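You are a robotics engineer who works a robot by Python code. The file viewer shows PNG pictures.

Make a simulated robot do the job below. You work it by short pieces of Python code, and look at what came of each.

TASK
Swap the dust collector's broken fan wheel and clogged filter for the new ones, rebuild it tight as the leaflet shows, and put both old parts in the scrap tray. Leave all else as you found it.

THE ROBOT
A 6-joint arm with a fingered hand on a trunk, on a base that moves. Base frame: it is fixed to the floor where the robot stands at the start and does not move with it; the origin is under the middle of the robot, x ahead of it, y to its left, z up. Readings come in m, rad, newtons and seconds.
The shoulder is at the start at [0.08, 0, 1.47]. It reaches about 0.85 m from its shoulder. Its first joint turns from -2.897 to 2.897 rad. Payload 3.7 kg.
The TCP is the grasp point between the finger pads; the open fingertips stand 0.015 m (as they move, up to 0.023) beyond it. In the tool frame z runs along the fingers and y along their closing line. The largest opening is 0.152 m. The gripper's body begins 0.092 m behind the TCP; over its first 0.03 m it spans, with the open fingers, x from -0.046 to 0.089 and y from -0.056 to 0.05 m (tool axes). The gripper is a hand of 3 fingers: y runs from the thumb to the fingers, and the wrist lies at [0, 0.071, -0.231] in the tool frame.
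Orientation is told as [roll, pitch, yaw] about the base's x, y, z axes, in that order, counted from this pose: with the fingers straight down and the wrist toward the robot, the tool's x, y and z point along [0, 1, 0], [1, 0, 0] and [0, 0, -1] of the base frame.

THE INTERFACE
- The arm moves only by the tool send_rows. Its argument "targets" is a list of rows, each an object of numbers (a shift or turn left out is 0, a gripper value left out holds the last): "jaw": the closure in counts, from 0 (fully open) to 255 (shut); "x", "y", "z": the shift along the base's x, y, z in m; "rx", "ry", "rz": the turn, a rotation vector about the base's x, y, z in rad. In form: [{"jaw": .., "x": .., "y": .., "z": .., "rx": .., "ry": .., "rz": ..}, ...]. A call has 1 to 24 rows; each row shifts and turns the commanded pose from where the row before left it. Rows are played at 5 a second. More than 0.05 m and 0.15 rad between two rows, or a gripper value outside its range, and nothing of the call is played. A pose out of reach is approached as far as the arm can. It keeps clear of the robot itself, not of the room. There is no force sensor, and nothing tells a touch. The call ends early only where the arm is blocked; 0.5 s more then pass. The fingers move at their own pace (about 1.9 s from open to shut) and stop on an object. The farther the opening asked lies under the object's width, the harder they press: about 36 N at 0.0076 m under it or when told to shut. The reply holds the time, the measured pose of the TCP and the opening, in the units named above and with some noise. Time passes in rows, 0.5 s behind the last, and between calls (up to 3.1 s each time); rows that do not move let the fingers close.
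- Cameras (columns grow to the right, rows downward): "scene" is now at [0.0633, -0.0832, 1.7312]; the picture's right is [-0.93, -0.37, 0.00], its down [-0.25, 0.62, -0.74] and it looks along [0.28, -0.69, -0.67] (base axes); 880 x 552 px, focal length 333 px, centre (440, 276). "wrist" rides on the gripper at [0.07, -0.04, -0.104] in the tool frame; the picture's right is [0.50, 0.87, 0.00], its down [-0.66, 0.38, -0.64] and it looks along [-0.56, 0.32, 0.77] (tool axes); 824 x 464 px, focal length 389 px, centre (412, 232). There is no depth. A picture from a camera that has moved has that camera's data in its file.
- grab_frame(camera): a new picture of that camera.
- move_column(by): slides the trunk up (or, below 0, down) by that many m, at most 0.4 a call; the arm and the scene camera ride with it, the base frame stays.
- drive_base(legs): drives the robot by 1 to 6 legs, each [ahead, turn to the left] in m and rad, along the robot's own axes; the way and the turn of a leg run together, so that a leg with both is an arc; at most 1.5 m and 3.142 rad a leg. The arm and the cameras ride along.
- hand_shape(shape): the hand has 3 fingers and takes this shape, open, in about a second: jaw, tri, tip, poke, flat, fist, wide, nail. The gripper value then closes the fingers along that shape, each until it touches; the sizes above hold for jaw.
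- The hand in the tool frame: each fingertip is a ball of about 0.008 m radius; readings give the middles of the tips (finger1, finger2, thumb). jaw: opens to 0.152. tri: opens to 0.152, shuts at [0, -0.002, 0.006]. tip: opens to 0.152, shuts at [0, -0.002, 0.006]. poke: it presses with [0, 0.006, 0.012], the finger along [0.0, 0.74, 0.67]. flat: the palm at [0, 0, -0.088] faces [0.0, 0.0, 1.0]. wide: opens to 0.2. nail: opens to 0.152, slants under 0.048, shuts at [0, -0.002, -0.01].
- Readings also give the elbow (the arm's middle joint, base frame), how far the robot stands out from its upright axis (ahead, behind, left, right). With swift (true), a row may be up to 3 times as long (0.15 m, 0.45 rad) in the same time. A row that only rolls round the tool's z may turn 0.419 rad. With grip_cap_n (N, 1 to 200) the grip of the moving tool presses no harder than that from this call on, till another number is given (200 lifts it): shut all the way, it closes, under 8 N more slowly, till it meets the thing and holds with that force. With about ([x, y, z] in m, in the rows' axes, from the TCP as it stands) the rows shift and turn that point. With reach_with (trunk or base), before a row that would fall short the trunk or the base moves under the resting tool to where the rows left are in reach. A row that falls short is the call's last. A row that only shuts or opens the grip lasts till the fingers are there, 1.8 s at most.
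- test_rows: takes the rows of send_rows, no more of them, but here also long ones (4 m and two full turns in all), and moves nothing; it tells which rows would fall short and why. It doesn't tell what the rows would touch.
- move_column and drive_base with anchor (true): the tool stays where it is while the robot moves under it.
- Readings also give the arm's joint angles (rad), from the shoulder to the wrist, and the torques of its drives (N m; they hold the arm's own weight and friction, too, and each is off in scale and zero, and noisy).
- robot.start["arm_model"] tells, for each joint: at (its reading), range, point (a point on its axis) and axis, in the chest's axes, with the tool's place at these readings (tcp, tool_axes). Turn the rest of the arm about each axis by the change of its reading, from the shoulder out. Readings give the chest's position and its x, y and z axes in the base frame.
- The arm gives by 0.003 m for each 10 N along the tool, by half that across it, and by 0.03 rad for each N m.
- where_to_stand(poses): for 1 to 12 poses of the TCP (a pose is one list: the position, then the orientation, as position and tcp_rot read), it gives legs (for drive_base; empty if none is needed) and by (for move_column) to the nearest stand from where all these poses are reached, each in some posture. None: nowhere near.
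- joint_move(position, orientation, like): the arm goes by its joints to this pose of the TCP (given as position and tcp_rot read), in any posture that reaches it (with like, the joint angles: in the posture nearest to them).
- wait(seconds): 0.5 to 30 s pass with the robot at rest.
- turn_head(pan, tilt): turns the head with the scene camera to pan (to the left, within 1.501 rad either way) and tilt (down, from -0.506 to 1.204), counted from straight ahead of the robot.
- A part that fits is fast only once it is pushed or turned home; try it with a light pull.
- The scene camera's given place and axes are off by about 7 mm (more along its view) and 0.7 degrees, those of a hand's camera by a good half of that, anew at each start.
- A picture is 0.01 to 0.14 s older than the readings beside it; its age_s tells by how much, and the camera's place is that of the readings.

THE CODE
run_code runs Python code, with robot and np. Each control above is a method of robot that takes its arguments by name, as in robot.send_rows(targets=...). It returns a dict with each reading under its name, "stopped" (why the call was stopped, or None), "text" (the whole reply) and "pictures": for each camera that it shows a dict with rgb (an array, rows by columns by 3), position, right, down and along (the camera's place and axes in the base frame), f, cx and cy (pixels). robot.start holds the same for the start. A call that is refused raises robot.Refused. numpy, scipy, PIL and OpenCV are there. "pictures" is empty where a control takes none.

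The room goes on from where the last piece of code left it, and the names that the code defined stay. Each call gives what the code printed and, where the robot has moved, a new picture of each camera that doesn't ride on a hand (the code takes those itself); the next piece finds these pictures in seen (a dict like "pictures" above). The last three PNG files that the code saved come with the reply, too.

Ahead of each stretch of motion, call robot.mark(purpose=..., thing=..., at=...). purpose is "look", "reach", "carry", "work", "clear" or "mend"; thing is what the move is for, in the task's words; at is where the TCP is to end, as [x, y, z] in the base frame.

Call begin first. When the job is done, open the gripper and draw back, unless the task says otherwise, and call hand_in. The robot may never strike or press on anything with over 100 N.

Request:
begin()

```text
The code runs in /workdir/runs/start0.
t: 0.0
position: [0.3281, -0.0259, 0.7977]
tcp_rot: [0.0, 0.0, 0.002]
finger_gap: 0.1516
shape: jaw
fingertips: [[0.0728, 0.0417, 0.0058], [-0.0732, 0.0411, 0.0058], [0.0004, -0.084, 0.0061]]
joint angles: [0.08, 0.129, 0.0, 1.157, -0.056, -1.983, -0.084]
joint torques: [-0.11, 6.96, -0.17, 4.45, 0.01, -0.35, -0.16]
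elbow: [0.1563, -0.0066, 1.136]
trunk travel left (down, up): [-0.83, 0.01]
robot x, y, heading: [-0.0015, 0.0032, -0.003]
stands out: [0.452, 0.268, 0.304, 0.304]
chest position: [0.0002, -0.0001, 1.4699]
chest axes: [[1.0, 0.0, 0.0], [0.0, 1.0, 0.0], [0.0, 0.0, 1.0]]
head pan, tilt: [-1.19, 0.735]
at 0 s; pictures: scene
```

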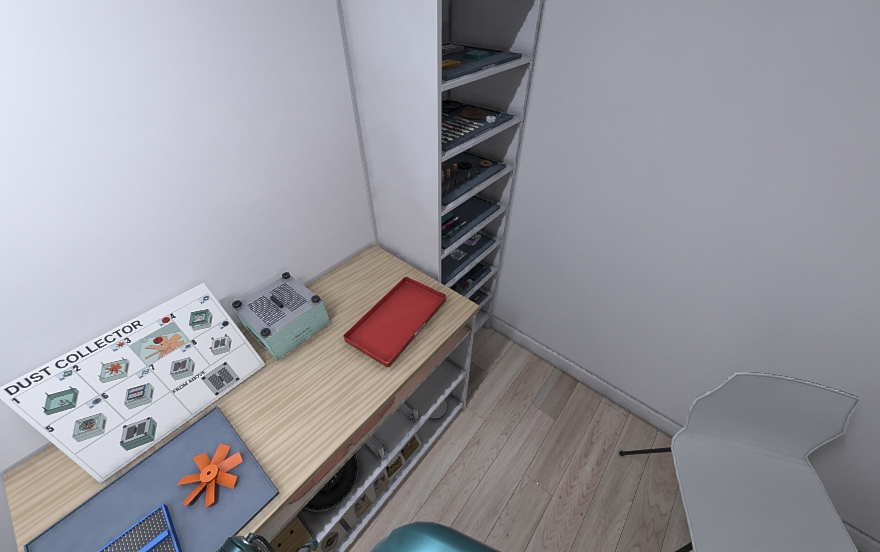

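```python
import numpy as np, json
from PIL import Image
s=robot.start
for k,v in s.items():
    if k!='pictures': print(k, v)
p=s['pictures']['scene']
print({k:v for k,v in p.items() if k!='rgb'})
im=Image.fromarray(p['rgb'])
im.crop((0,260,340,500)).resize((1360,960),Image.LANCZOS).save('a.png')
```

```text
stopped None
text t: 0.0
position: [0.3281, -0.0259, 0.7977]
tcp_rot: [0.0, 0.0, 0.002]
finger_gap: 0.1516
shape: jaw
fingertips: [[0.0728, 0.0417, 0.0058], [-0.0732, 0.0411, 0.0058], [0.0004, -0.084, 0.0061]]
joint angles: [0.08, 0.129, 0.0, 1.157, -0.056, -1.983, -0.084]
joint torques: [-0.11, 6.96, -0.17, 4.45, 0.01, -0.35, -0.16]
elbow: [0.1563, -0.0066, 1.136]
trunk travel left (down, up): [-0.83, 0.01]
robot x, y, heading: [-0.0015, 0.0032, -0.003]
stands out: [0.452, 0.268, 0.304, 0.304]
chest position: [0.0002, -0.0001, 1.4699]
chest axes: [[1.0, 0.0, 0.0], [0.0, 1.0, 0.0], [0.0, 0.0, 1.0]]
head pan, tilt: [-1.19, 0.735]
t 0.0
position [0.3281, -0.0259, 0.7977]
tcp_rot [0.0, 0.0, 0.002]
finger_gap 0.1516
shape jaw
fingertips [[0.0728, 0.0417, 0.0058], [-0.0732, 0.0411, 0.0058], [0.0004, -0.084, 0.0061]]
joint angles [0.08, 0.129, 0.0, 1.157, -0.056, -1.983, -0.084]
joint torques [-0.11, 6.96, -0.17, 4.45, 0.01, -0.35, -0.16]
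elbow [0.1563, -0.0066, 1.136]
trunk travel left (down, up) [-0.83, 0.01]
robot x, y, heading [-0.0015, 0.0032, -0.003]
stands out [0.452, 0.268, 0.304, 0.304]
chest position [0.0002, -0.0001, 1.4699]
chest axes [[1.0, 0.0, 0.0], [0.0, 1.0, 0.0], [0.0, 0.0, 1.0]]
head pan, tilt [-1.19, 0.735]
arm_model {'at': [0.08098, 0.12915, 0.0, 1.15768, -0.05637, -1.98234, -0.08412], 'range': [[-2.86234, 2.86234], [-1.15192, 2.16421], [0.0, 0.0], [0.03491, 2.56563], [-2.86234, 2.86234], [-2.00713, 0.95993], [-3.00197, 3.00197]], 'point': [[0.08, 0.0, 0.0983], [0.08, 0.0, 0.0001], [0.0931, -0.001, -0.1015], [0.1584, -0.0064, -0.3339], [0.2288, -0.0121, -0.391], [0.399, -0.0259, -0.4409], [0.3541, -0.0259, -0.4945]], 'axis': [[0.0, 0.0, -1.0], [-0.0809, -0.9967, 0.0], [0.0, 0.0, 0.0], [-0.0809, -0.9967, 0.0], [0.9568, -0.0777, -0.2802], [-0.065, -0.9964, 0.0541], [-0.6425, 0.0003, -0.7663]], 'slides': [False, False, False, False, False, False, False], 'tcp': [0.3284, -0.0259, -0.6715], 'tool_axes': [[0.0006, 1.0, -0.0001], [1.0, -0.0006, 0.0004], [0.0004, -0.0001, -1.0]]}
{'position': array([ 0.0633, -0.0832,  1.7312]), 'right': array([-0.9283, -0.3718,  0.    ]), 'down': array([-0.2495,  0.6229, -0.7414]), 'along': array([ 0.2757, -0.6883, -0.671 ]), 'f': 332.6, 'cx': 440.0, 'cy': 276.0, 'age_s': 0.126}
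at 0 s; pictures: a.png
```

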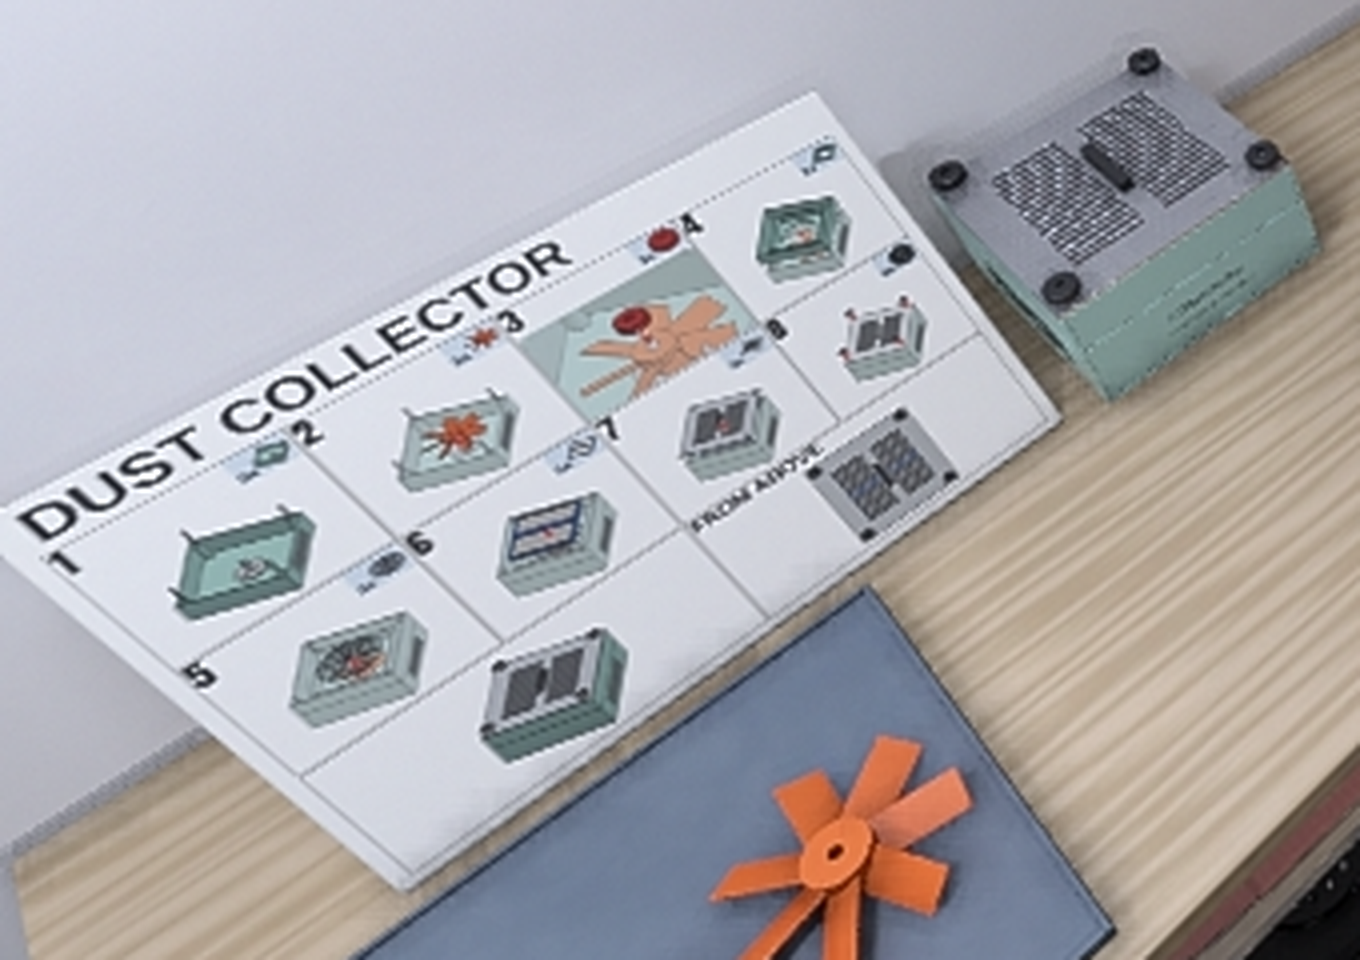

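```python
from scipy.spatial.transform import Rotation as Rot
import cv2
np.set_printoptions(precision=4,suppress=True,linewidth=160)
def ray(p,u,v):
    d=np.array(p['along'])+np.array(p['right'])*(u-p['cx'])/p['f']+np.array(p['down'])*(v-p['cy'])/p['f']
    return d/np.linalg.norm(d)
def onz(p,u,v,z):
    d=ray(p,u,v);o=np.array(p['position']);return o+d*(z-o[2])/d[2]
def proj(p,X):
    X=np.array(X,float)-np.array(p['position']);w=X@np.array(p['along'])
    return np.stack([p['cx']+p['f']*(X@np.array(p['right']))/w,p['cy']+p['f']*(X@np.array(p['down']))/w],-1)
def tri(obs):
    A=np.zeros((3,3));b=np.zeros(3)
    for p,u,v in obs:
        d=ray(p,u,v);M=np.eye(3)-np.outer(d,d);A+=M;b+=M@np.array(p['position'])
    X=np.linalg.solve(A,b)
    return X,[np.round(proj(p,X)-[u,v],1) for p,u,v in obs]
def crop(p,box,s,name):
    im=Image.fromarray(p['rgb']).crop(box);im=im.resize((int(im.width*s),int(im.height*s)),Image.LANCZOS);im.save(name)
P0=robot.start['pictures']['scene']
for z in (0.7,0.75,0.8):
    print(z,[onz(P0,u,v,z) for u,v in [(376,243),(480,305),(3,475),(280,330),(395,320),(210,473)]])
robot.mark(purpose='look',thing='bench with dust collector and new parts',at=[0.328,-0.026,0.798])
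r=robot.turn_head(pan=-0.45,tilt=0.85)
print(r['text'])
```

```text
0.7 [array([ 0.8902, -1.2544,  0.7   ]), array([ 0.2628, -1.0346,  0.7   ]), array([1.3087, 0.0768, 0.7   ]), array([ 0.9517, -0.6153,  0.7   ]), array([ 0.5571, -0.8282,  0.7   ]), array([ 0.7784, -0.141 ,  0.7   ])]
0.75 [array([ 0.8501, -1.1976,  0.75  ]), array([ 0.2531, -0.9885,  0.75  ]), array([1.2483, 0.069 , 0.75  ]), array([ 0.9086, -0.5895,  0.75  ]), array([ 0.5332, -0.792 ,  0.75  ]), array([ 0.7437, -0.1382,  0.75  ])]
0.8 [array([ 0.81  , -1.1408,  0.8   ]), array([ 0.2434, -0.9423,  0.8   ]), array([1.1879, 0.0612, 0.8   ]), array([ 0.8655, -0.5637,  0.8   ]), array([ 0.5092, -0.7559,  0.8   ]), array([ 0.7091, -0.1354,  0.8   ])]
t: 1.5
position: [0.3282, -0.0259, 0.7977]
tcp_rot: [0.0, 0.0, 0.002]
finger_gap: 0.1516
shape: jaw
fingertips: [[0.0728, 0.0417, 0.0058], [-0.0732, 0.0411, 0.0058], [0.0004, -0.084, 0.0061]]
joint angles: [0.08, 0.129, 0.0, 1.157, -0.056, -1.983, -0.084]
joint torques: [0.0, 6.89, -0.32, 4.48, 0.0, -0.35, -0.17]
elbow: [0.1563, -0.0066, 1.136]
trunk travel left (down, up): [-0.83, 0.01]
robot x, y, heading: [-0.0015, 0.0032, -0.003]
stands out: [0.452, 0.268, 0.304, 0.304]
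chest position: [0.0002, -0.0002, 1.4699]
chest axes: [[1.0, 0.0, 0.0], [0.0, 1.0, 0.0], [0.0, 0.0, 1.0]]
head pan, tilt: [-0.45, 0.85]
at 1 s; pictures: scene
```

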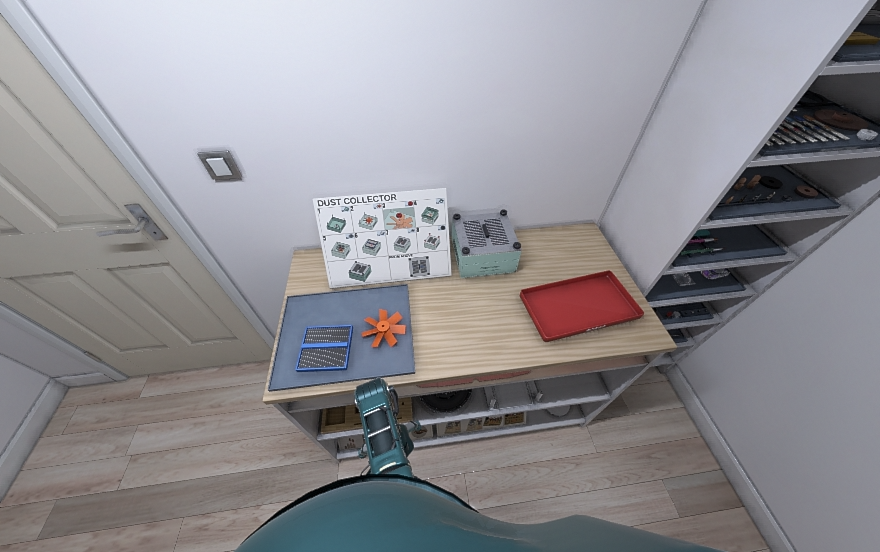

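```python
P1=seen['scene']
print({k:v for k,v in P1.items() if k!='rgb'})
for z in (0.7,0.75,0.8):
    print(z,[onz(P1,u,v,z) for u,v in [(597,223),(676,348),(293,250),(263,401)]])
print('floor',onz(P1,338,458,0),onz(P1,586,425,0))
crop(P1,(260,170,560,410),4,'a.png')
crop(P1,(400,180,700,460),4,'b.png')
```

```text
{'position': array([ 0.1053, -0.0365,  1.7213]), 'right': array([-0.4354, -0.9003,  0.    ]), 'down': array([-0.6763,  0.3271, -0.66  ]), 'along': array([ 0.5942, -0.2873, -0.7512]), 'f': 332.6, 'cx': 440.0, 'cy': 276.0, 'age_s': 0.116}
0.7 [array([ 0.8901, -1.2449,  0.7   ]), array([ 0.2639, -1.0135,  0.7   ]), array([1.3308, 0.0876, 0.7   ]), array([0.6897, 0.2852, 0.7   ])]
0.75 [array([ 0.8517, -1.1858,  0.75  ]), array([ 0.2561, -0.9657,  0.75  ]), array([1.2708, 0.0816, 0.75  ]), array([0.661 , 0.2694, 0.75  ])]
0.8 [array([ 0.8133, -1.1266,  0.8   ]), array([ 0.2484, -0.9179,  0.8   ]), array([1.2108, 0.0755, 0.8   ]), array([0.6324, 0.2537, 0.8   ])]
floor [0.6587 0.2231 0.    ] [ 0.2699 -0.9178  0.    ]
at 1 s; pictures: a.png, b.png
```

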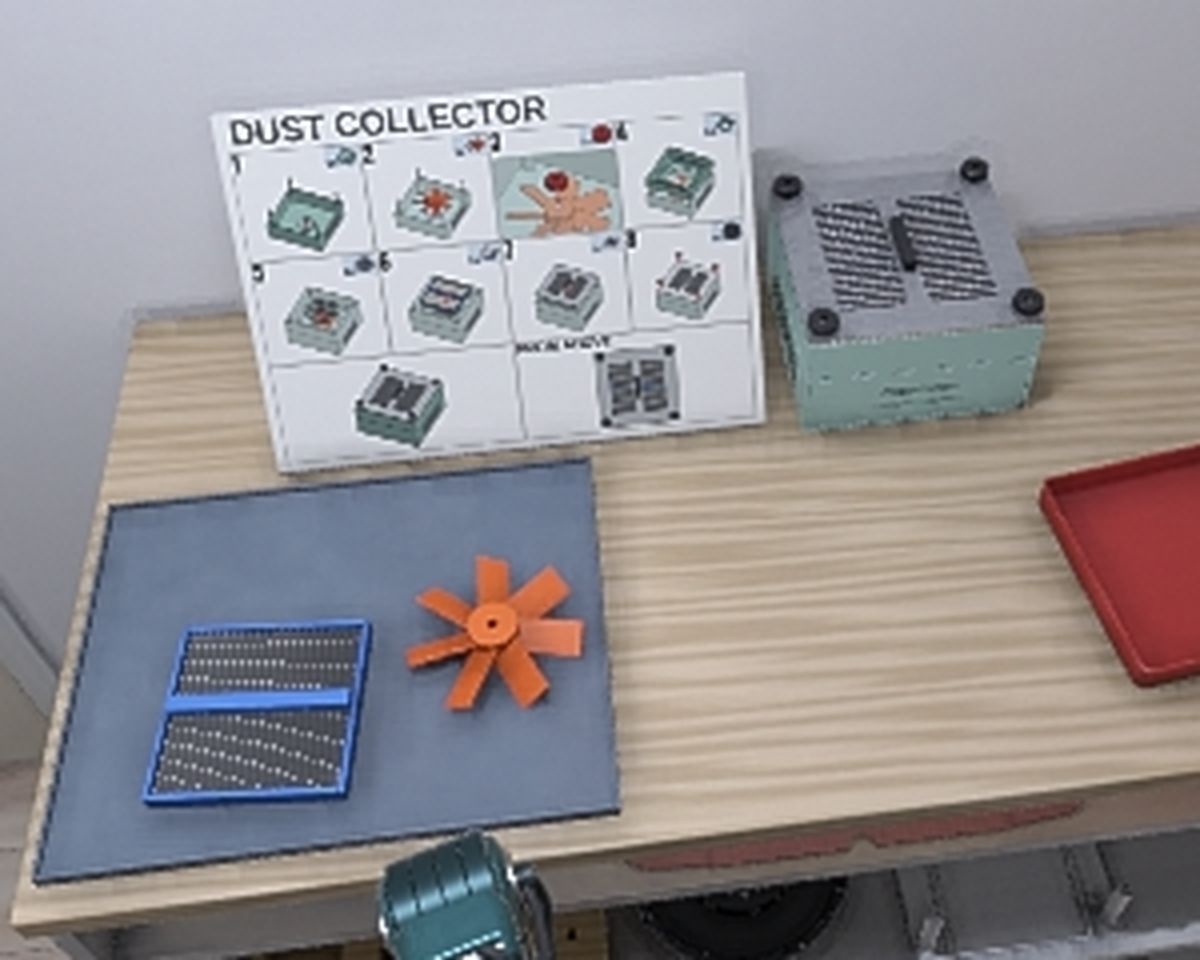

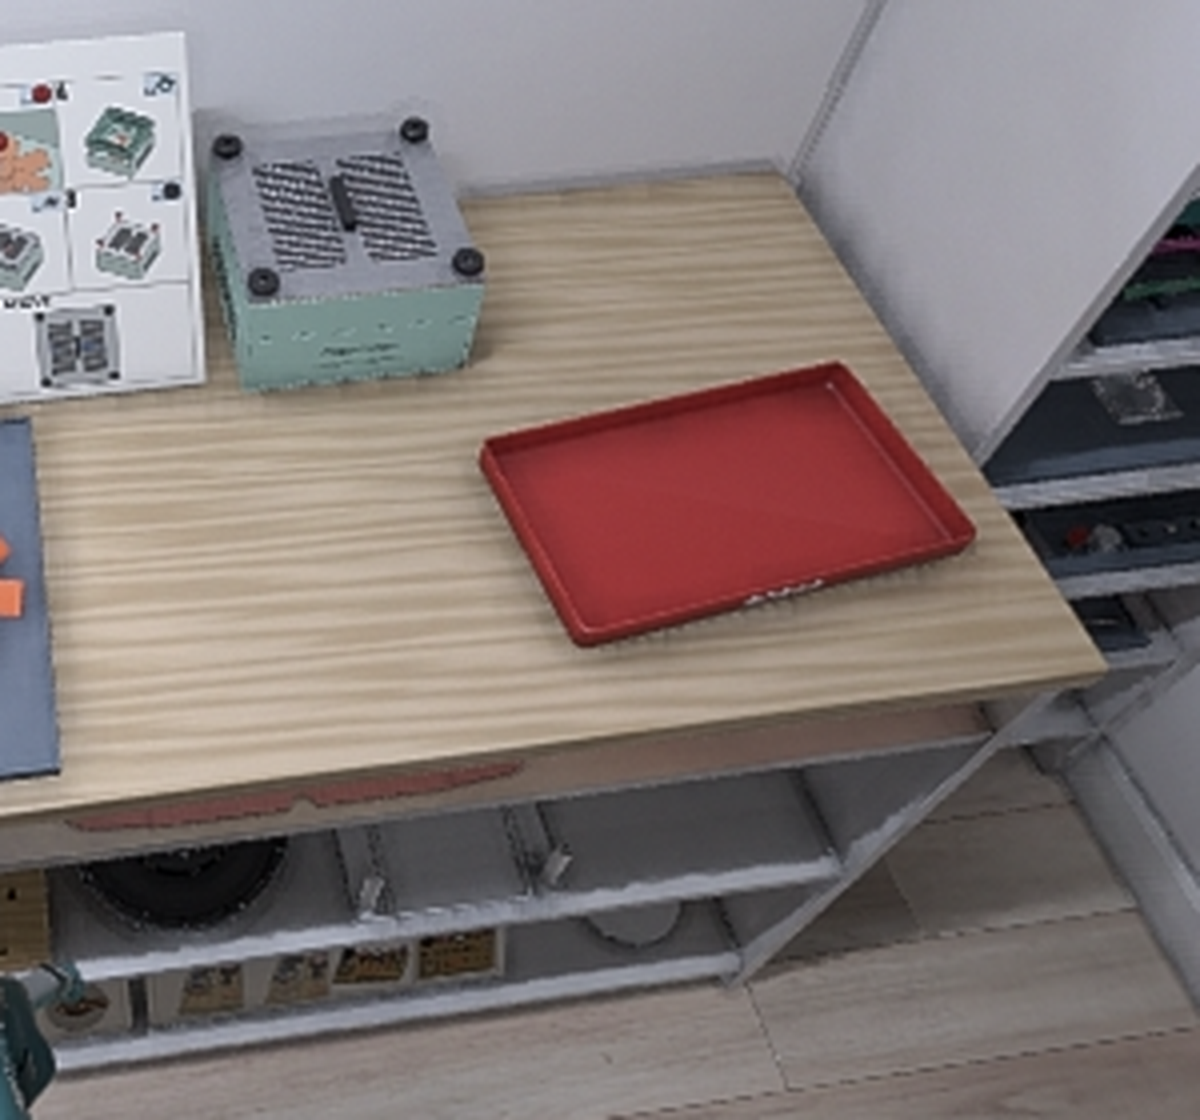

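```python
for z in (0.8,):
    print([onz(P1,u,v,z) for u,v in [(461,278),(517,271)]])
for z in (0.88,0.9,0.92,0.94):
    print(z,[onz(P1,u,v,z) for u,v in [(457,216),(504,212),(466,250),(517,245),(461.5,255),(521,250.5)]])
print('tray',[onz(P1,u,v,0.82) for u,v in [(520,291),(610,270),(644,313),(545,340)]])
print('mat',[onz(P1,u,v,0.8) for u,v in [(287,296),(408,285),(415,373),(269,390)]])
print('wheel',onz(P1,383,326,0.83),'filter',[onz(P1,u,v,0.81) for u,v in [(306,327),(353,325),(347,369),(296,371)]])
print('leaflet',[onz(P1,u,v,0.8) for u,v in [(330,288),(451,276)]])
print(robot.where_to_stand(poses=[[0.93,-0.62,0.93,0,0,-0.317]]))
print(robot.where_to_stand(poses=[[0.93,-0.62,0.93,0,0,2.82]]))
print(robot.where_to_stand(poses=[[0.93,-0.62,0.93,0,0,1.25]]))
```

```text
[array([ 0.7917, -0.454 ,  0.8   ]), array([ 0.7312, -0.6587,  0.8   ])]
0.88 [array([ 1.0289, -0.5586,  0.88  ]), array([ 0.9686, -0.742 ,  0.88  ]), array([ 0.8425, -0.4974,  0.88  ]), array([ 0.7841, -0.6784,  0.88  ]), array([ 0.8271, -0.4707,  0.88  ]), array([ 0.7538, -0.6749,  0.88  ])]
0.9 [array([ 1.0069, -0.5462,  0.9   ]), array([ 0.9481, -0.7253,  0.9   ]), array([ 0.825 , -0.4864,  0.9   ]), array([ 0.7679, -0.6631,  0.9   ]), array([ 0.81  , -0.4603,  0.9   ]), array([ 0.7384, -0.6597,  0.9   ])]
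0.92 [array([ 0.985 , -0.5338,  0.92  ]), array([ 0.9276, -0.7085,  0.92  ]), array([ 0.8074, -0.4755,  0.92  ]), array([ 0.7518, -0.6479,  0.92  ]), array([ 0.7928, -0.45  ,  0.92  ]), array([ 0.7229, -0.6445,  0.92  ])]
0.94 [array([ 0.963 , -0.5214,  0.94  ]), array([ 0.9071, -0.6917,  0.94  ]), array([ 0.7899, -0.4645,  0.94  ]), array([ 0.7357, -0.6326,  0.94  ]), array([ 0.7756, -0.4397,  0.94  ]), array([ 0.7075, -0.6294,  0.94  ])]
tray [array([ 0.635, -0.601,  0.82 ]), array([ 0.5733, -0.955 ,  0.82  ]), array([ 0.3806, -0.9143,  0.82  ]), array([ 0.4405, -0.5585,  0.82  ])]
mat [array([0.9834, 0.1342, 0.8   ]), array([ 0.8454, -0.2663,  0.8   ]), array([ 0.5248, -0.1578,  0.8   ]), array([0.6579, 0.2347, 0.8   ])]
wheel [ 0.6997 -0.1244  0.83  ] filter [array([0.8172, 0.0978, 0.81  ]), array([ 0.7588, -0.0404,  0.81  ]), array([0.6184, 0.0179, 0.81  ]), array([0.677 , 0.1535, 0.81  ])]
leaflet [array([ 0.9538, -0.01  ,  0.8   ]), array([ 0.8164, -0.4254,  0.8   ])]
{'stopped': None, 'text': 'legs: None\nby: None', 'legs': None, 'by': None, 'pictures': {}}
{'stopped': None, 'text': 'legs: None\nby: None', 'legs': None, 'by': None, 'pictures': {}}
{'stopped': None, 'text': 'legs: None\nby: None', 'legs': None, 'by': None, 'pictures': {}}
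at 1 s; pictures: scene
```

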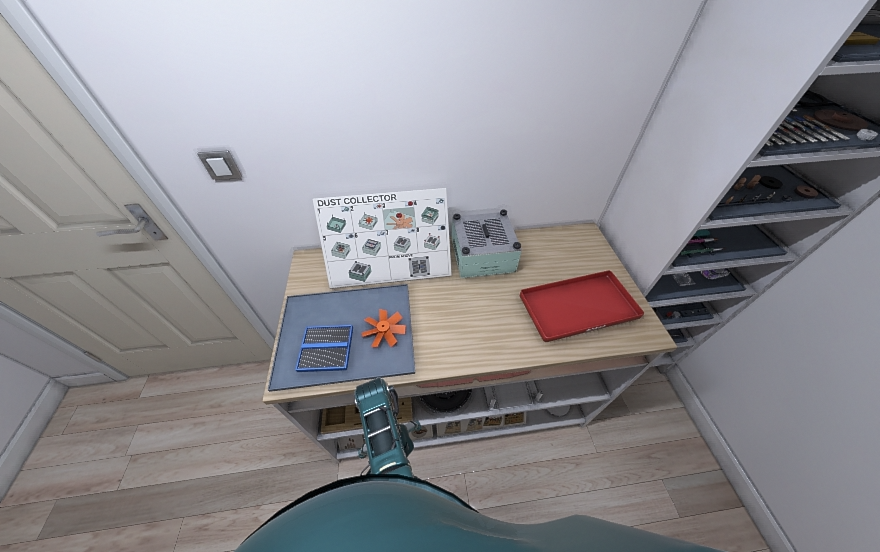

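```python
r=robot.grab_frame(camera='wrist')
W0=r['pictures']['wrist']
print({k:v for k,v in W0.items() if k!='rgb'})
Image.fromarray(W0['rgb']).save('a.png')
for pos in ([0.8,-0.47,0.93],[0.7,-0.12,0.83],[0.86,-0.585,0.93],[0.6,-0.4,0.9],[0.75,0.0,0.9],[0.9,0.0,0.9],[1.2,0.0,0.9],[0.0,1.0,0.9]):
    for yaw in (-0.317,2.82):
        print(pos,yaw,robot.where_to_stand(poses=[pos+[0,0,yaw]])['text'].replace('\n',' '))
```

```text
{'position': array([0.2893, 0.0432, 0.902 ]), 'right': array([ 0.8665,  0.4992, -0.0019]), 'down': array([ 0.3835, -0.6633,  0.6426]), 'along': array([ 0.3195, -0.5575, -0.7662]), 'f': 388.7, 'cx': 412.0, 'cy': 232.0, 'age_s': 0.12}
[0.8, -0.47, 0.93] -0.317 legs: None by: None
[0.8, -0.47, 0.93] 2.82 legs: [[0.0, -0.983], [0.2704, 0.0], [0.0, 1.244]] by: -0.2
[0.7, -0.12, 0.83] -0.317 legs: None by: None
[0.7, -0.12, 0.83] 2.82 legs: [[0.0, -0.464], [0.1677, 0.0], [0.0, 0.464]] by: -0.2
[0.86, -0.585, 0.93] -0.317 legs: None by: None
[0.86, -0.585, 0.93] 2.82 legs: None by: None
[0.6, -0.4, 0.9] -0.317 legs: None by: None
[0.6, -0.4, 0.9] 2.82 legs: [[0.0, -0.785], [0.1061, 0.0], [0.0, 0.785]] by: -0.3
[0.75, 0.0, 0.9] -0.317 legs: None by: None
[0.75, 0.0, 0.9] 2.82 legs: [[0.15, 0.0]] by: -0.2
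[0.9, 0.0, 0.9] -0.317 legs: None by: None
[0.9, 0.0, 0.9] 2.82 legs: [[0.225, 0.0]] by: -0.3
[1.2, 0.0, 0.9] -0.317 legs: None by: None
[1.2, 0.0, 0.9] 2.82 legs: [[0.0, 0.494], [1.1074, 0.0], [0.0, -0.756]] by: -0.3
[0.0, 1.0, 0.9] -0.317 legs: [[0.0, -1.571], [-0.525, 0.0], [0.0, 1.571]] by: -0.2
[0.0, 1.0, 0.9] 2.82 legs: [[0.0, -1.353], [-0.6915, 0.0], [0.0, 1.353]] by: 0.0
at 1 s; pictures: scene, a.png
```

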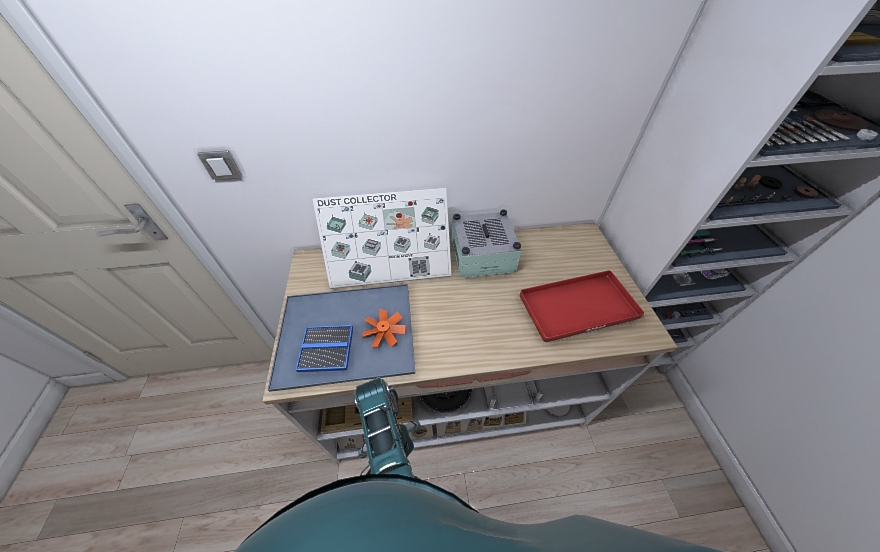

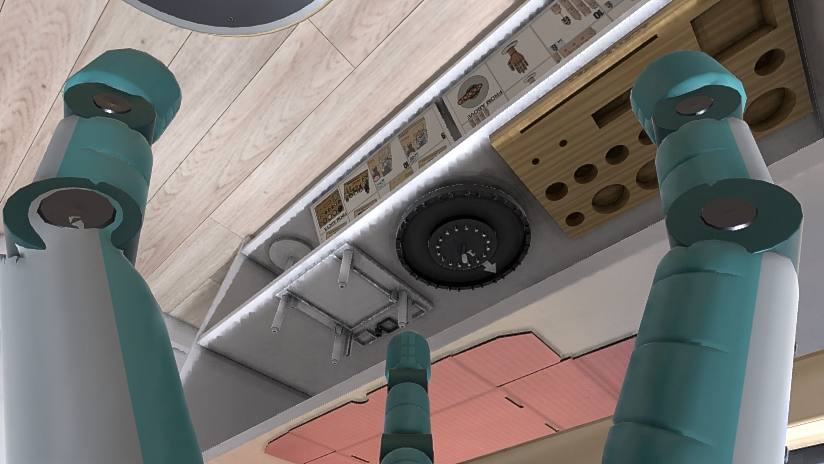

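```python
crop(W0,(424,264,824,464),3,'a.png')
for z in (0.75,0.8,0.85,0.88,0.9):
    a=onz(P1,676,348,z);b=onz(P1,263,401,z)
    pts=np.array([a+(b-a)*t for t in np.linspace(0.5,0.95,7)])
    print(z,proj(W0,pts).round(0).tolist())
```

```text
0.75 [[364.0, 459.0], [439.0, 430.0], [535.0, 394.0], [662.0, 346.0], [837.0, 281.0], [1095.0, 184.0], [1509.0, 28.0]]
0.8 [[347.0, 511.0], [429.0, 487.0], [536.0, 455.0], [682.0, 411.0], [894.0, 347.0], [1230.0, 247.0], [1842.0, 63.0]]
0.85 [[324.0, 584.0], [414.0, 567.0], [536.0, 544.0], [712.0, 511.0], [990.0, 459.0], [1487.0, 366.0], [2644.0, 149.0]]
0.88 [[305.0, 642.0], [401.0, 633.0], [536.0, 621.0], [740.0, 603.0], [1085.0, 571.0], [1793.0, 507.0], [4068.0, 300.0]]
0.9 [[290.0, 690.0], [391.0, 689.0], [537.0, 688.0], [766.0, 687.0], [1181.0, 684.0], [2161.0, 677.0], [7291.0, 643.0]]
at 1 s; pictures: a.png
```

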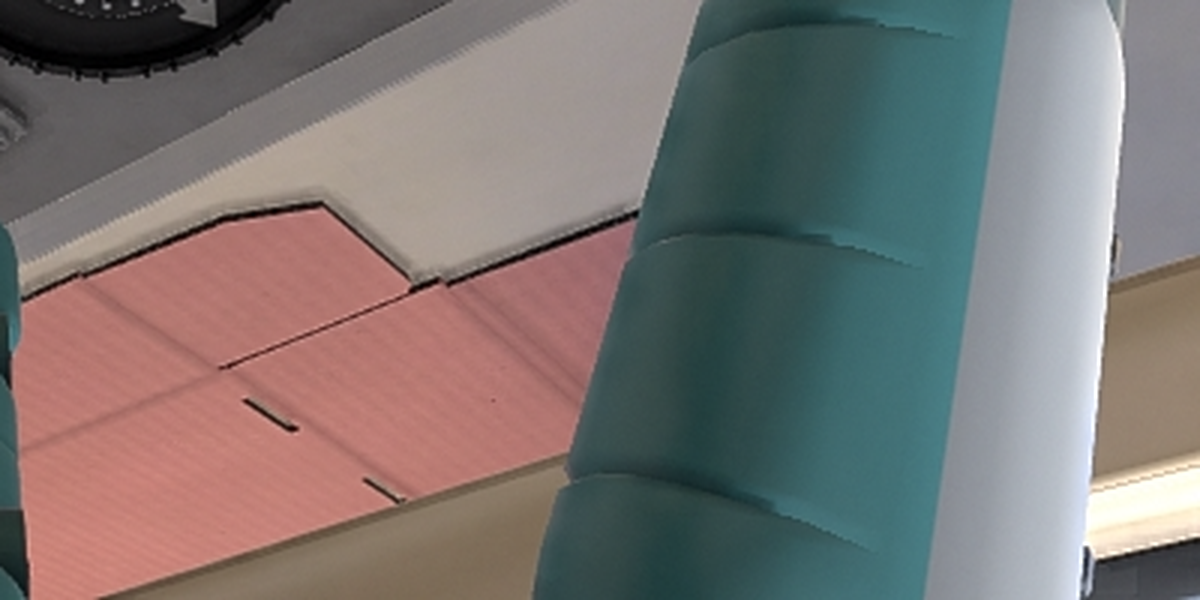

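```python
from scipy.optimize import least_squares
AM=robot.start['arm_model']
Q0=np.array(AM['at']);RNG=np.array(AM['range']);PT=np.array(AM['point']);AX=np.array(AM['axis'])
TCP0=np.array(AM['tcp']);TR0=np.array(AM['tool_axes']).T
u_,_,v_=np.linalg.svd(TR0);TR0=u_@v_
IDX=[0,1,3,4,5,6]
def rodr(a,t):
    K=np.array([[0,-a[2],a[1]],[a[2],0,-a[0]],[-a[1],a[0],0]]);return np.eye(3)+np.sin(t)*K+(1-np.cos(t))*K@K
AXN=[a/np.linalg.norm(a) if np.linalg.norm(a)>0 else a for a in AX]
def fk(q,full=False):
    R=np.eye(3);t=np.zeros(3);ps=[];axs=[]
    for i in IDX:
        ps.append(R@PT[i]+t);axs.append(R@AXN[i])
        Ri=rodr(AXN[i],q[i]-Q0[i]);t=R@(PT[i]-Ri@PT[i])+t;R=R@Ri
    if full: return R@TCP0+t,R@TR0,np.array(ps),np.array(axs)
    return R@TCP0+t,R@TR0
RD=np.array([[0,1,0],[1,0,0],[0,0,-1.]]).T
def Rrpy(r,p,y): return Rot.from_euler('xyz',[r,p,y]).as_matrix()@RD
def rpyR(R): return Rot.from_matrix(R@RD.T).as_euler('xyz')
def ik(p,R,q,it=60):
    q=np.array(q,float).copy()
    for k in range(it):
        pp,RR,ps,axs=fk(q,True)
        e=np.r_[p-pp,0.3*Rot.from_matrix(R@RR.T).as_rotvec()]
        if np.linalg.norm(e)<1e-4: break
        J=np.vstack([np.cross(axs,pp-ps).T,0.3*axs.T])
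        dq=J.T@np.linalg.solve(J@J.T+1e-4*np.eye(6),e)
        m=np.abs(dq).max()
        if m>0.4:dq*=0.4/m
        q[IDX]+=dq;q=np.clip(q,RNG[:,0],RNG[:,1])
    return q,np.linalg.norm(e)
# continuous yaw range about vertical for TCP at radial r from shoulder, dz below chest
for dz in (-0.25,-0.3,-0.35,-0.4,-0.45,-0.5):
    out=[]
    for r in (0.25,0.3,0.35,0.4,0.45,0.5,0.55,0.6,0.65):
        p=np.array([0.08+r,0,dz]);ok=[]
        for yd in range(0,181,5):
            best=9
            for q7 in (np.radians(yd),-np.radians(yd)):
                q,e=ik(p,Rrpy(0,0,np.radians(yd)),[0,0.7,0,1.0,0,-1.5,np.clip(q7,-3,3)],40);best=min(best,e)
                if best<1e-3:break
            if best<1e-3: ok.append(yd)
        out.append((r,(ok[0],ok[-1]) if ok else None))
    print(dz,out)
```

```text
-0.25 [(0.25, None), (0.3, None), (0.35, None), (0.4, None), (0.45, None), (0.5, (125, 165)), (0.55, (105, 165)), (0.6, (90, 170)), (0.65, (130, 170))]
-0.3 [(0.25, None), (0.3, None), (0.35, None), (0.4, (160, 165)), (0.45, (130, 165)), (0.5, (110, 165)), (0.55, (90, 170)), (0.6, (90, 170)), (0.65, (135, 170))]
-0.35 [(0.25, None), (0.3, (155, 165)), (0.35, (140, 165)), (0.4, (125, 165)), (0.45, (110, 170)), (0.5, (100, 170)), (0.55, (75, 170)), (0.6, (100, 170)), (0.65, (145, 170))]
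-0.4 [(0.25, (130, 160)), (0.3, (125, 170)), (0.35, (115, 170)), (0.4, (110, 170)), (0.45, (100, 170)), (0.5, (85, 170)), (0.55, (65, 170)), (0.6, (110, 170)), (0.65, (160, 170))]
-0.45 [(0.25, (110, 170)), (0.3, (105, 170)), (0.35, (100, 170)), (0.4, (95, 170)), (0.45, (85, 170)), (0.5, (20, 170)), (0.55, (80, 170)), (0.6, (125, 170)), (0.65, None)]
-0.5 [(0.25, (95, 170)), (0.3, (95, 170)), (0.35, (90, 170)), (0.4, (80, 170)), (0.45, (70, 170)), (0.5, (55, 170)), (0.55, (100, 170)), (0.6, (145, 175)), (0.65, None)]
at 1 s; pictures: none, as the robot has not moved
```

```python
def ik_any(p,R,yd):
    best=(None,9)
    for q7 in (np.radians(yd),-np.radians(yd)):
        q,e=ik(p,R,[-np.arctan2(p[1],p[0]-0.08),0.7,0,1.0,0,-1.5,np.clip(q7,-3,3)],40)
        if e<best[1]:best=(q,e)
        if e<1e-3:break
    return best
for dz in (-0.48,-0.5,-0.52,-0.54,-0.58,-0.62):
    out=[]
    for r in (0.3,0.35,0.4,0.42,0.44,0.46,0.48,0.5,0.52,0.55,0.58):
        p=np.array([0.08+r,0,dz]);ok=[yd for yd in range(0,181,5) if ik_any(p,Rrpy(0,0,np.radians(yd)),yd)[1]<1e-3]
        out.append((r,(ok[0],ok[-1]) if ok else None))
    print(dz,out)
for yd in (0,45,90,135,170,-90,-170):
    print(yd,ik_any(np.array([0.08+0.47,0,-0.52]),Rrpy(0,0,np.radians(yd)),yd))
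print([onz(W0,u,v,z) for z in (0.1,0.2,0.3) for u,v in [(230,36),(130,3),(330,2)]])
```

```text
-0.48 [(0.3, (100, 170)), (0.35, (95, 170)), (0.4, (85, 170)), (0.42, (85, 170)), (0.44, (80, 170)), (0.46, (75, 170)), (0.48, (65, 170)), (0.5, (45, 170)), (0.52, (65, 170)), (0.55, (90, 170)), (0.58, (115, 170))]
-0.5 [(0.3, (95, 170)), (0.35, (90, 170)), (0.4, (80, 170)), (0.42, (75, 170)), (0.44, (70, 170)), (0.46, (65, 170)), (0.48, (25, 170)), (0.5, (55, 170)), (0.52, (75, 170)), (0.55, (100, 170)), (0.58, (125, 170))]
-0.52 [(0.3, (90, 170)), (0.35, (85, 170)), (0.4, (75, 170)), (0.42, (70, 170)), (0.44, (60, 170)), (0.46, (0, 170)), (0.48, (45, 170)), (0.5, (65, 170)), (0.52, (85, 170)), (0.55, (110, 170)), (0.58, (135, 175))]
-0.54 [(0.3, (80, 170)), (0.35, (75, 170)), (0.4, (65, 170)), (0.42, (60, 170)), (0.44, (45, 170)), (0.46, (30, 170)), (0.48, (55, 170)), (0.5, (75, 170)), (0.52, (95, 170)), (0.55, (120, 170)), (0.58, (145, 175))]
-0.58 [(0.3, (70, 175)), (0.35, (60, 170)), (0.4, (40, 170)), (0.42, (0, 170)), (0.44, (40, 170)), (0.46, (65, 170)), (0.48, (80, 170)), (0.5, (100, 175)), (0.52, (115, 175)), (0.55, (145, 175)), (0.58, None)]
-0.62 [(0.3, (50, 175)), (0.35, (25, 175)), (0.4, (20, 175)), (0.42, (55, 175)), (0.44, (75, 175)), (0.46, (90, 175)), (0.48, (105, 175)), (0.5, (125, 175)), (0.52, (145, 175)), (0.55, None), (0.58, None)]
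0 (array([-0.    ,  1.0271,  0.    ,  0.1193,  0.0001, -1.8392,  0.0001]), np.float64(0.0060164654504225624))
45 (array([-0.096 ,  0.8034,  0.    ,  0.6018, -0.4542, -1.9421, -0.7386]), np.float64(4.71267643928165e-05))
90 (array([-0.1495,  0.5636,  0.    ,  1.0658, -0.697 , -1.7116, -1.4936]), np.float64(7.5979927671272325e-06))
135 (array([-0.1186,  0.3806,  0.    ,  1.3779, -0.5484, -1.3205, -2.2195]), np.float64(1.5093522161751774e-06))
170 (array([-0.0307,  0.3106,  0.    ,  1.4874, -0.1464, -1.1144, -2.9185]), np.float64(1.7876330294646e-06))
-90 (array([ 0.1494,  0.5636,  0.    ,  1.0658,  0.6971, -1.7116,  1.4938]), np.float64(7.598134538527506e-06))
-170 (array([ 0.0306,  0.3106,  0.    ,  1.4874,  0.1464, -1.1144,  2.9187]), np.float64(1.786895333579654e-06))
[array([ 0.0835, -0.2931,  0.1   ]), array([-0.086 , -0.3278,  0.1   ]), array([ 0.2262, -0.146 ,  0.1   ]), array([ 0.1091, -0.2512,  0.2   ]), array([-0.0392, -0.2815,  0.2   ]), array([ 0.234 , -0.1224,  0.2   ]), array([ 0.1348, -0.2092,  0.3   ]), array([ 0.0076, -0.2353,  0.3   ]), array([ 0.2419, -0.0988,  0.3   ])]
at 1 s; pictures: none, as the robot has not moved
```

```python
a=onz(P1,676,348,0.82);b=onz(P1,263,401,0.82)
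tv=(b-a)/np.linalg.norm(b-a);nv=np.array([tv[1],-tv[0],0]);HEAD=np.arctan2(nv[1],nv[0]);print(nv,tv,HEAD,a@nv,a@tv,b@tv)
def NT(n,t,z): return nv*n+tv*t+np.array([0,0,z])
def toNT(X): X=np.array(X);return np.array([X@nv,X@tv,X[2]])
from PIL import ImageDraw
def topview(p,z,n0,n1,t0,t1,s,name=None,grid=0.1):
    H=int((n1-n0)*s);W=int((t1-t0)*s)
    nn=n1-(np.arange(H)+.5)/s;tt=t1-(np.arange(W)+.5)/s
    X=nn[:,None,None]*nv+tt[None,:,None]*tv+np.array([0,0,z])
    uv=proj(p,X).astype(np.float32)
    img=cv2.remap(p['rgb'],uv[...,0]-0.5,uv[...,1]-0.5,cv2.INTER_CUBIC)
    im=Image.fromarray(img);d=ImageDraw.Draw(im)
    if grid:
        for n in np.arange(np.ceil(n0/grid)*grid,n1,grid):
            y=(n1-n)*s;d.line([(0,y),(12,y)],fill=(255,0,0));d.text((14,y-5),'%.3f'%n,fill=(255,0,0))
            for t in np.arange(np.ceil(t0/grid)*grid,t1,grid):
                x=(t1-t)*s;d.line([(x-3,y),(x+3,y)],fill=(255,0,255));d.line([(x,y-3),(x,y+3)],fill=(255,0,255))
        for t in np.arange(np.ceil(t0/grid)*grid,t1,grid):
            x=(t1-t)*s;d.line([(x,0),(x,12)],fill=(255,0,0));d.text((x-12,14),'%.3f'%t,fill=(255,0,0))
    if name: im.save(name)
    return im
topview(P1,0.82,0.45,1.2,-0.9,0.5,1000,'a.png');
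```

```text
[ 0.9502 -0.3115  0.    ] [0.3115 0.9502 0.    ] -0.31677885803735717 0.513030489796941 -0.7775984278172146 0.4285297643057222
at 1 s; pictures: a.png
```

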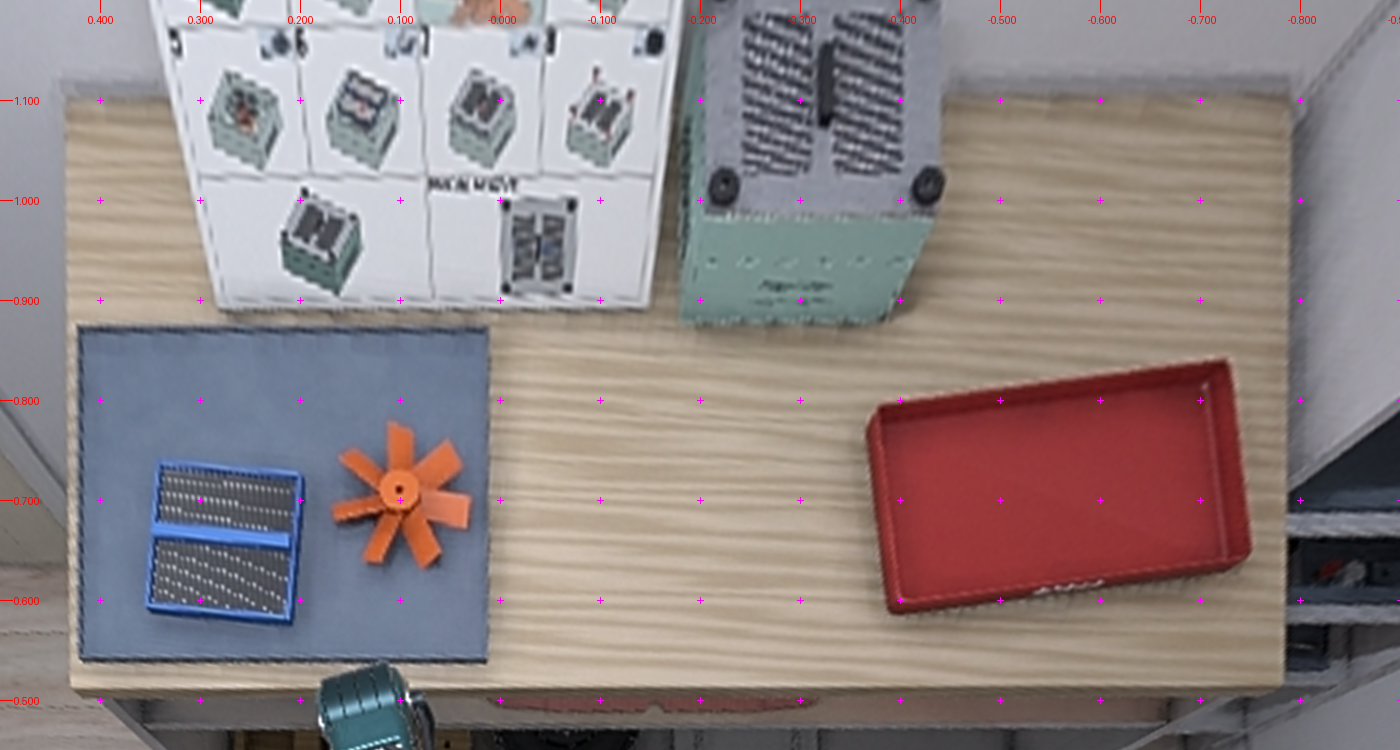

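```python
ST={'r':robot.start}
def upd(r):
    if 'position' in r: ST['r']=r
    return r
def cur():
    r=ST['r'];return np.array(r['position'],float),Rrpy(*r['tcp_rot'])
def brief(r):
    print('t',r.get('t'),'stop',r.get('stopped'),'pos',r['position'],'NT',toNT(r['position']),'rot',r['tcp_rot'],'gap',r['finger_gap'],'\n  q',r['joint angles'],'tau',r['joint torques'],'chest',r['chest position'][2])
def mkrows(p0,R0,wps,dmax=0.045,amax=0.14,j0=None):
    # wps: list of dict(p=,R=,jaw=,n=,d=)
    rows=[];p=np.array(p0,float);R=R0;j=j0
    for w in wps:
        p1=np.array(w.get('p',p),float);R1=w.get('R',R)
        rv=Rot.from_matrix(R1@R.T).as_rotvec()
        if 'rv' in w: rv=np.array(w['rv'],float);R1=Rot.from_rotvec(rv).as_matrix()@R
        n=max(int(np.ceil(np.linalg.norm(p1-p)/w.get('d',dmax)-1e-9)),int(np.ceil(np.linalg.norm(rv)/w.get('a',amax)-1e-9)),w.get('n',1))
        for k in range(n):
            d=(p1-p)/n;a=rv/n
            row=dict(x=float(d[0]),y=float(d[1]),z=float(d[2]),rx=float(a[0]),ry=float(a[1]),rz=float(a[2]))
            if 'jaw' in w: row['jaw']=float(w['jaw'])
            rows.append(row)
        p=p1;R=R1
    return rows,p,R
def simrows(rows,verbose=False,r=None):
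    r=r or ST['r'];p=np.array(r['position'],float);R=Rrpy(*r['tcp_rot']);q=np.array(r['joint angles'],float)
    C=np.array(r['chest axes']).T;c=np.array(r['chest position']);worst=0
    for i,w in enumerate(rows):
        p=p+[w.get('x',0),w.get('y',0),w.get('z',0)];R=Rot.from_rotvec([w.get('rx',0),w.get('ry',0),w.get('rz',0)]).as_matrix()@R
        q,e=ik(C.T@(p-c),C.T@R,q);worst=max(worst,e)
        if verbose or e>1e-3: print(i,p.round(3),q.round(2),round(e,4))
    return q,worst
def Rt(yaw_deg,fwd_deg=0,head=0.0,side_deg=0):
    # yaw about vertical, then fingers tilted forward by fwd, all relative to heading
    return Rot.from_euler('z',head).as_matrix()@Rot.from_euler('x',np.radians(side_deg)).as_matrix()@Rot.from_euler('y',-np.radians(fwd_deg)).as_matrix()@Rrpy(0,0,np.radians(yaw_deg))
upd(r) 
p0,R0=cur()
rows,pe,Re=mkrows(p0,R0,[dict(p=[0.32,0.0,0.9],R=Rt(45,20),n=7),dict(p=[0.40,0.08,1.04],R=Rt(80,30)),dict(p=[0.5,0.14,1.09],R=Rt(90,30))])
print(len(rows),simrows(rows,True))
print(robot.test_rows(targets=rows)['text'])
```

```text
Traceback (most recent call last):
  File "code10", line 36, in <module>
    upd(r)
    ~~~^^^
  File "code10", line 4, in upd
    if 'position' in r: ST['r']=r
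       ^^^^^^^^^^^^^^^
TypeError: argument of type 'float' is not iterable
at 1 s; pictures: none, as the robot has not moved
```

```python
p0,R0=cur()
rows,pe,Re=mkrows(p0,R0,[dict(p=[0.32,0.0,0.9],R=Rt(45,20),n=7),dict(p=[0.40,0.08,1.04],R=Rt(80,30)),dict(p=[0.5,0.14,1.09],R=Rt(90,30))])
print(len(rows),simrows(rows,True))
print(robot.test_rows(targets=rows)['text'])
```

```text
0 [ 0.327 -0.022  0.812] [ 0.03  0.06  0.    1.31 -0.12 -2.01 -0.15] 0.0034
1 [ 0.326 -0.019  0.827] [-0.01  0.    0.    1.45 -0.18 -2.01 -0.22] 0.0114
2 [ 0.325 -0.015  0.842] [-0.06 -0.05  0.    1.57 -0.24 -2.01 -0.3 ] 0.0145
3 [ 0.323 -0.011  0.856] [-0.11 -0.1   0.    1.68 -0.3  -2.01 -0.37] 0.0131
4 [ 0.322 -0.007  0.871] [-0.15 -0.15  0.    1.78 -0.35 -2.01 -0.44] 0.0078
5 [ 0.321 -0.004  0.885] [-0.19 -0.2   0.    1.88 -0.4  -2.   -0.52] 0.0
6 [ 0.32 -0.    0.9 ] [-0.24 -0.25  0.    1.97 -0.45 -1.97 -0.59] 0.0
7 [0.336 0.016 0.928] [-0.34 -0.22  0.    2.03 -0.54 -2.01 -0.65] 0.0093
8 [0.352 0.032 0.956] [-0.43 -0.18  0.    2.09 -0.63 -2.01 -0.74] 0.0275
9 [0.368 0.048 0.984] [-0.5  -0.13  0.    2.13 -0.73 -2.01 -0.85] 0.0391
10 [0.384 0.064 1.012] [-0.56 -0.08  0.    2.17 -0.83 -2.01 -0.98] 0.0427
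11 [0.4  0.08 1.04] [-0.61 -0.03  0.    2.2  -0.92 -2.01 -1.12] 0.038
12 [0.433 0.1   1.057] [-0.61  0.09  0.    2.11 -0.95 -2.01 -1.21] 0.0331
13 [0.467 0.12  1.073] [-0.61  0.21  0.    2.02 -0.98 -2.01 -1.28] 0.0233
14 [0.5  0.14 1.09] [-0.61  0.32  0.    1.9  -0.99 -2.01 -1.33] 0.0097
15 (array([-0.6059,  0.3238,  0.    ,  1.9045, -0.9863, -2.0071, -1.329 ]), np.float64(0.04269533095126514))
would fall short: row 2, 3, 8, 9, 10, 11, 12, 13, 14, 15 (row 2: joint 5 at its end (1 is at the shoulder); short by 0.017 m and 0.122 rad; no clear posture reaches the last pose from here; it does with the base -0.1 m ahead and 0.0 to the left; it does with the tool turned by [0.227, 0.0, 0.14] rad about the base axes; with reach_with the robot looks for a place from which the rows are in reach)
fingertips at the last pose, as now bent (base frame): [[0.44, 0.182, 1.049], [0.566, 0.182, 1.122], [0.503, 0.056, 1.085]]
at 1 s; pictures: scene
```

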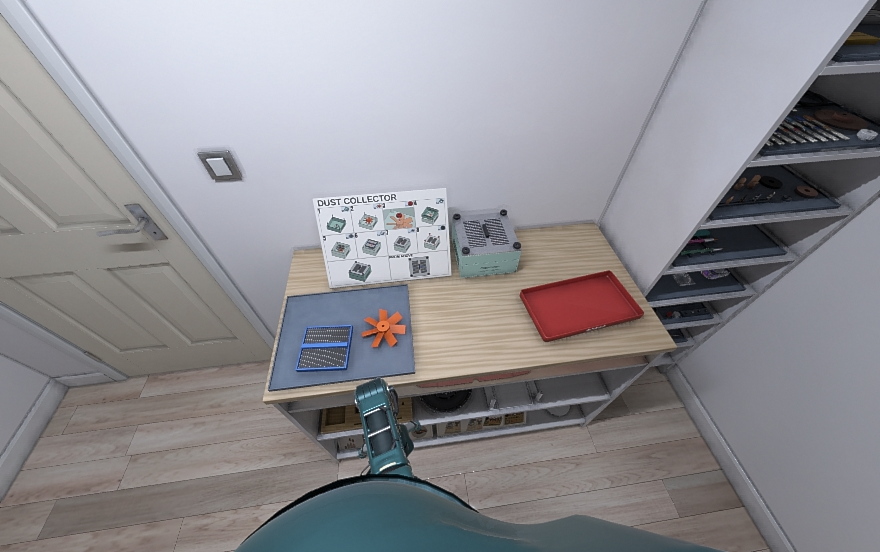

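```python
def chest(r=None):
    r=r or ST['r'];return np.array(r['chest position']),np.array(r['chest axes']).T
def ikw(p,R,q=None,r=None):
    c,C=chest(r);q=ST['r']['joint angles'] if q is None else q
    return ik(C.T@(np.array(p)-c),C.T@R,q,120)
def fkw(q,r=None):
    c,C=chest(r);p,R=fk(q);return C@p+c,C@R
def jrows(qs,dmax=0.045,amax=0.14,p0=None,R0=None,pend=None,Rend=None):
    P=[];
    for qa,qb in zip(qs[:-1],qs[1:]):
        for s in np.linspace(0,1,101)[1:]: P.append(fkw(np.array(qa)*(1-s)+np.array(qb)*s))
    pa,Ra=fkw(qs[0]);P=[(pa,Ra)]+P
    L=np.r_[0,np.cumsum([max(np.linalg.norm(b[0]-a[0])/dmax,np.linalg.norm(Rot.from_matrix(b[1]@a[1].T).as_rotvec())/amax) for a,b in zip(P[:-1],P[1:])])]
    n=int(np.ceil(L[-1]*1.05));idx=[int(np.argmin(np.abs(L-x))) for x in np.linspace(0,L[-1],n+1)[1:]]
    return [dict(p=P[i][0],R=P[i][1],d=0.05,a=0.15) for i in idx]
qT,e=ikw([0.5,0.12,1.07],Rt(115,30),[-0.4,0.3,0,1.8,-0.8,-1.5,-1.8]);print(qT,e)
w=jrows([ST['r']['joint angles'],qT]);w[-1]=dict(p=[0.5,0.12,1.07],R=Rt(115,30),d=0.05,a=0.15)
rows,pe,Re=mkrows(p0,R0,w)
print(len(rows),simrows(rows,True))
print(robot.test_rows(targets=rows)['text'])
```

```text
[-0.5843  0.1811  0.      1.97   -0.9857 -1.6978 -1.6162] 7.852412384800597e-07
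0 [ 0.35  -0.021  0.807] [ 0.04  0.13  0.    1.21 -0.11 -1.97 -0.18] 0.0
1 [ 0.368 -0.017  0.816] [ 0.01  0.13  0.    1.25 -0.16 -1.95 -0.25] 0.0
2 [ 0.387 -0.01   0.827] [-0.03  0.14  0.    1.3  -0.21 -1.93 -0.34] 0.0
3 [ 0.406 -0.002  0.84 ] [-0.07  0.14  0.    1.34 -0.27 -1.92 -0.44] 0.0
4 [0.42  0.006 0.852] [-0.11  0.14  0.    1.38 -0.32 -1.9  -0.51] 0.0
5 [0.435 0.016 0.866] [-0.15  0.15  0.    1.43 -0.37 -1.89 -0.6 ] 0.0
6 [0.449 0.026 0.882] [-0.19  0.15  0.    1.48 -0.43 -1.87 -0.7 ] 0.0
7 [0.461 0.037 0.898] [-0.23  0.15  0.    1.53 -0.48 -1.85 -0.79] 0.0
8 [0.471 0.048 0.915] [-0.27  0.16  0.    1.58 -0.54 -1.83 -0.88] 0.0
9 [0.48  0.059 0.933] [-0.31  0.16  0.    1.63 -0.6  -1.82 -0.97] 0.0
10 [0.488 0.071 0.954] [-0.35  0.16  0.    1.69 -0.66 -1.8  -1.08] 0.0
11 [0.494 0.082 0.973] [-0.39  0.17  0.    1.73 -0.72 -1.78 -1.17] 0.0
12 [0.498 0.093 0.995] [-0.44  0.17  0.    1.79 -0.78 -1.76 -1.28] 0.0
13 [0.501 0.103 1.019] [-0.48  0.17  0.    1.85 -0.85 -1.74 -1.39] 0.0
14 [0.501 0.112 1.042] [-0.53  0.18  0.    1.9  -0.91 -1.72 -1.49] 0.0
15 [0.5  0.12 1.07] [-0.58  0.18  0.    1.97 -0.99 -1.7  -1.62] 0.0
16 (array([-0.5843,  0.1811,  0.    ,  1.97  , -0.9858, -1.6978, -1.6161]), np.float64(9.814067891683267e-06))
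every row is in reach
fingertips at the last pose, as now bent (base frame): [[0.431, 0.128, 1.023], [0.545, 0.189, 1.09], [0.534, 0.044, 1.083]]
at 1 s; pictures: scene
```

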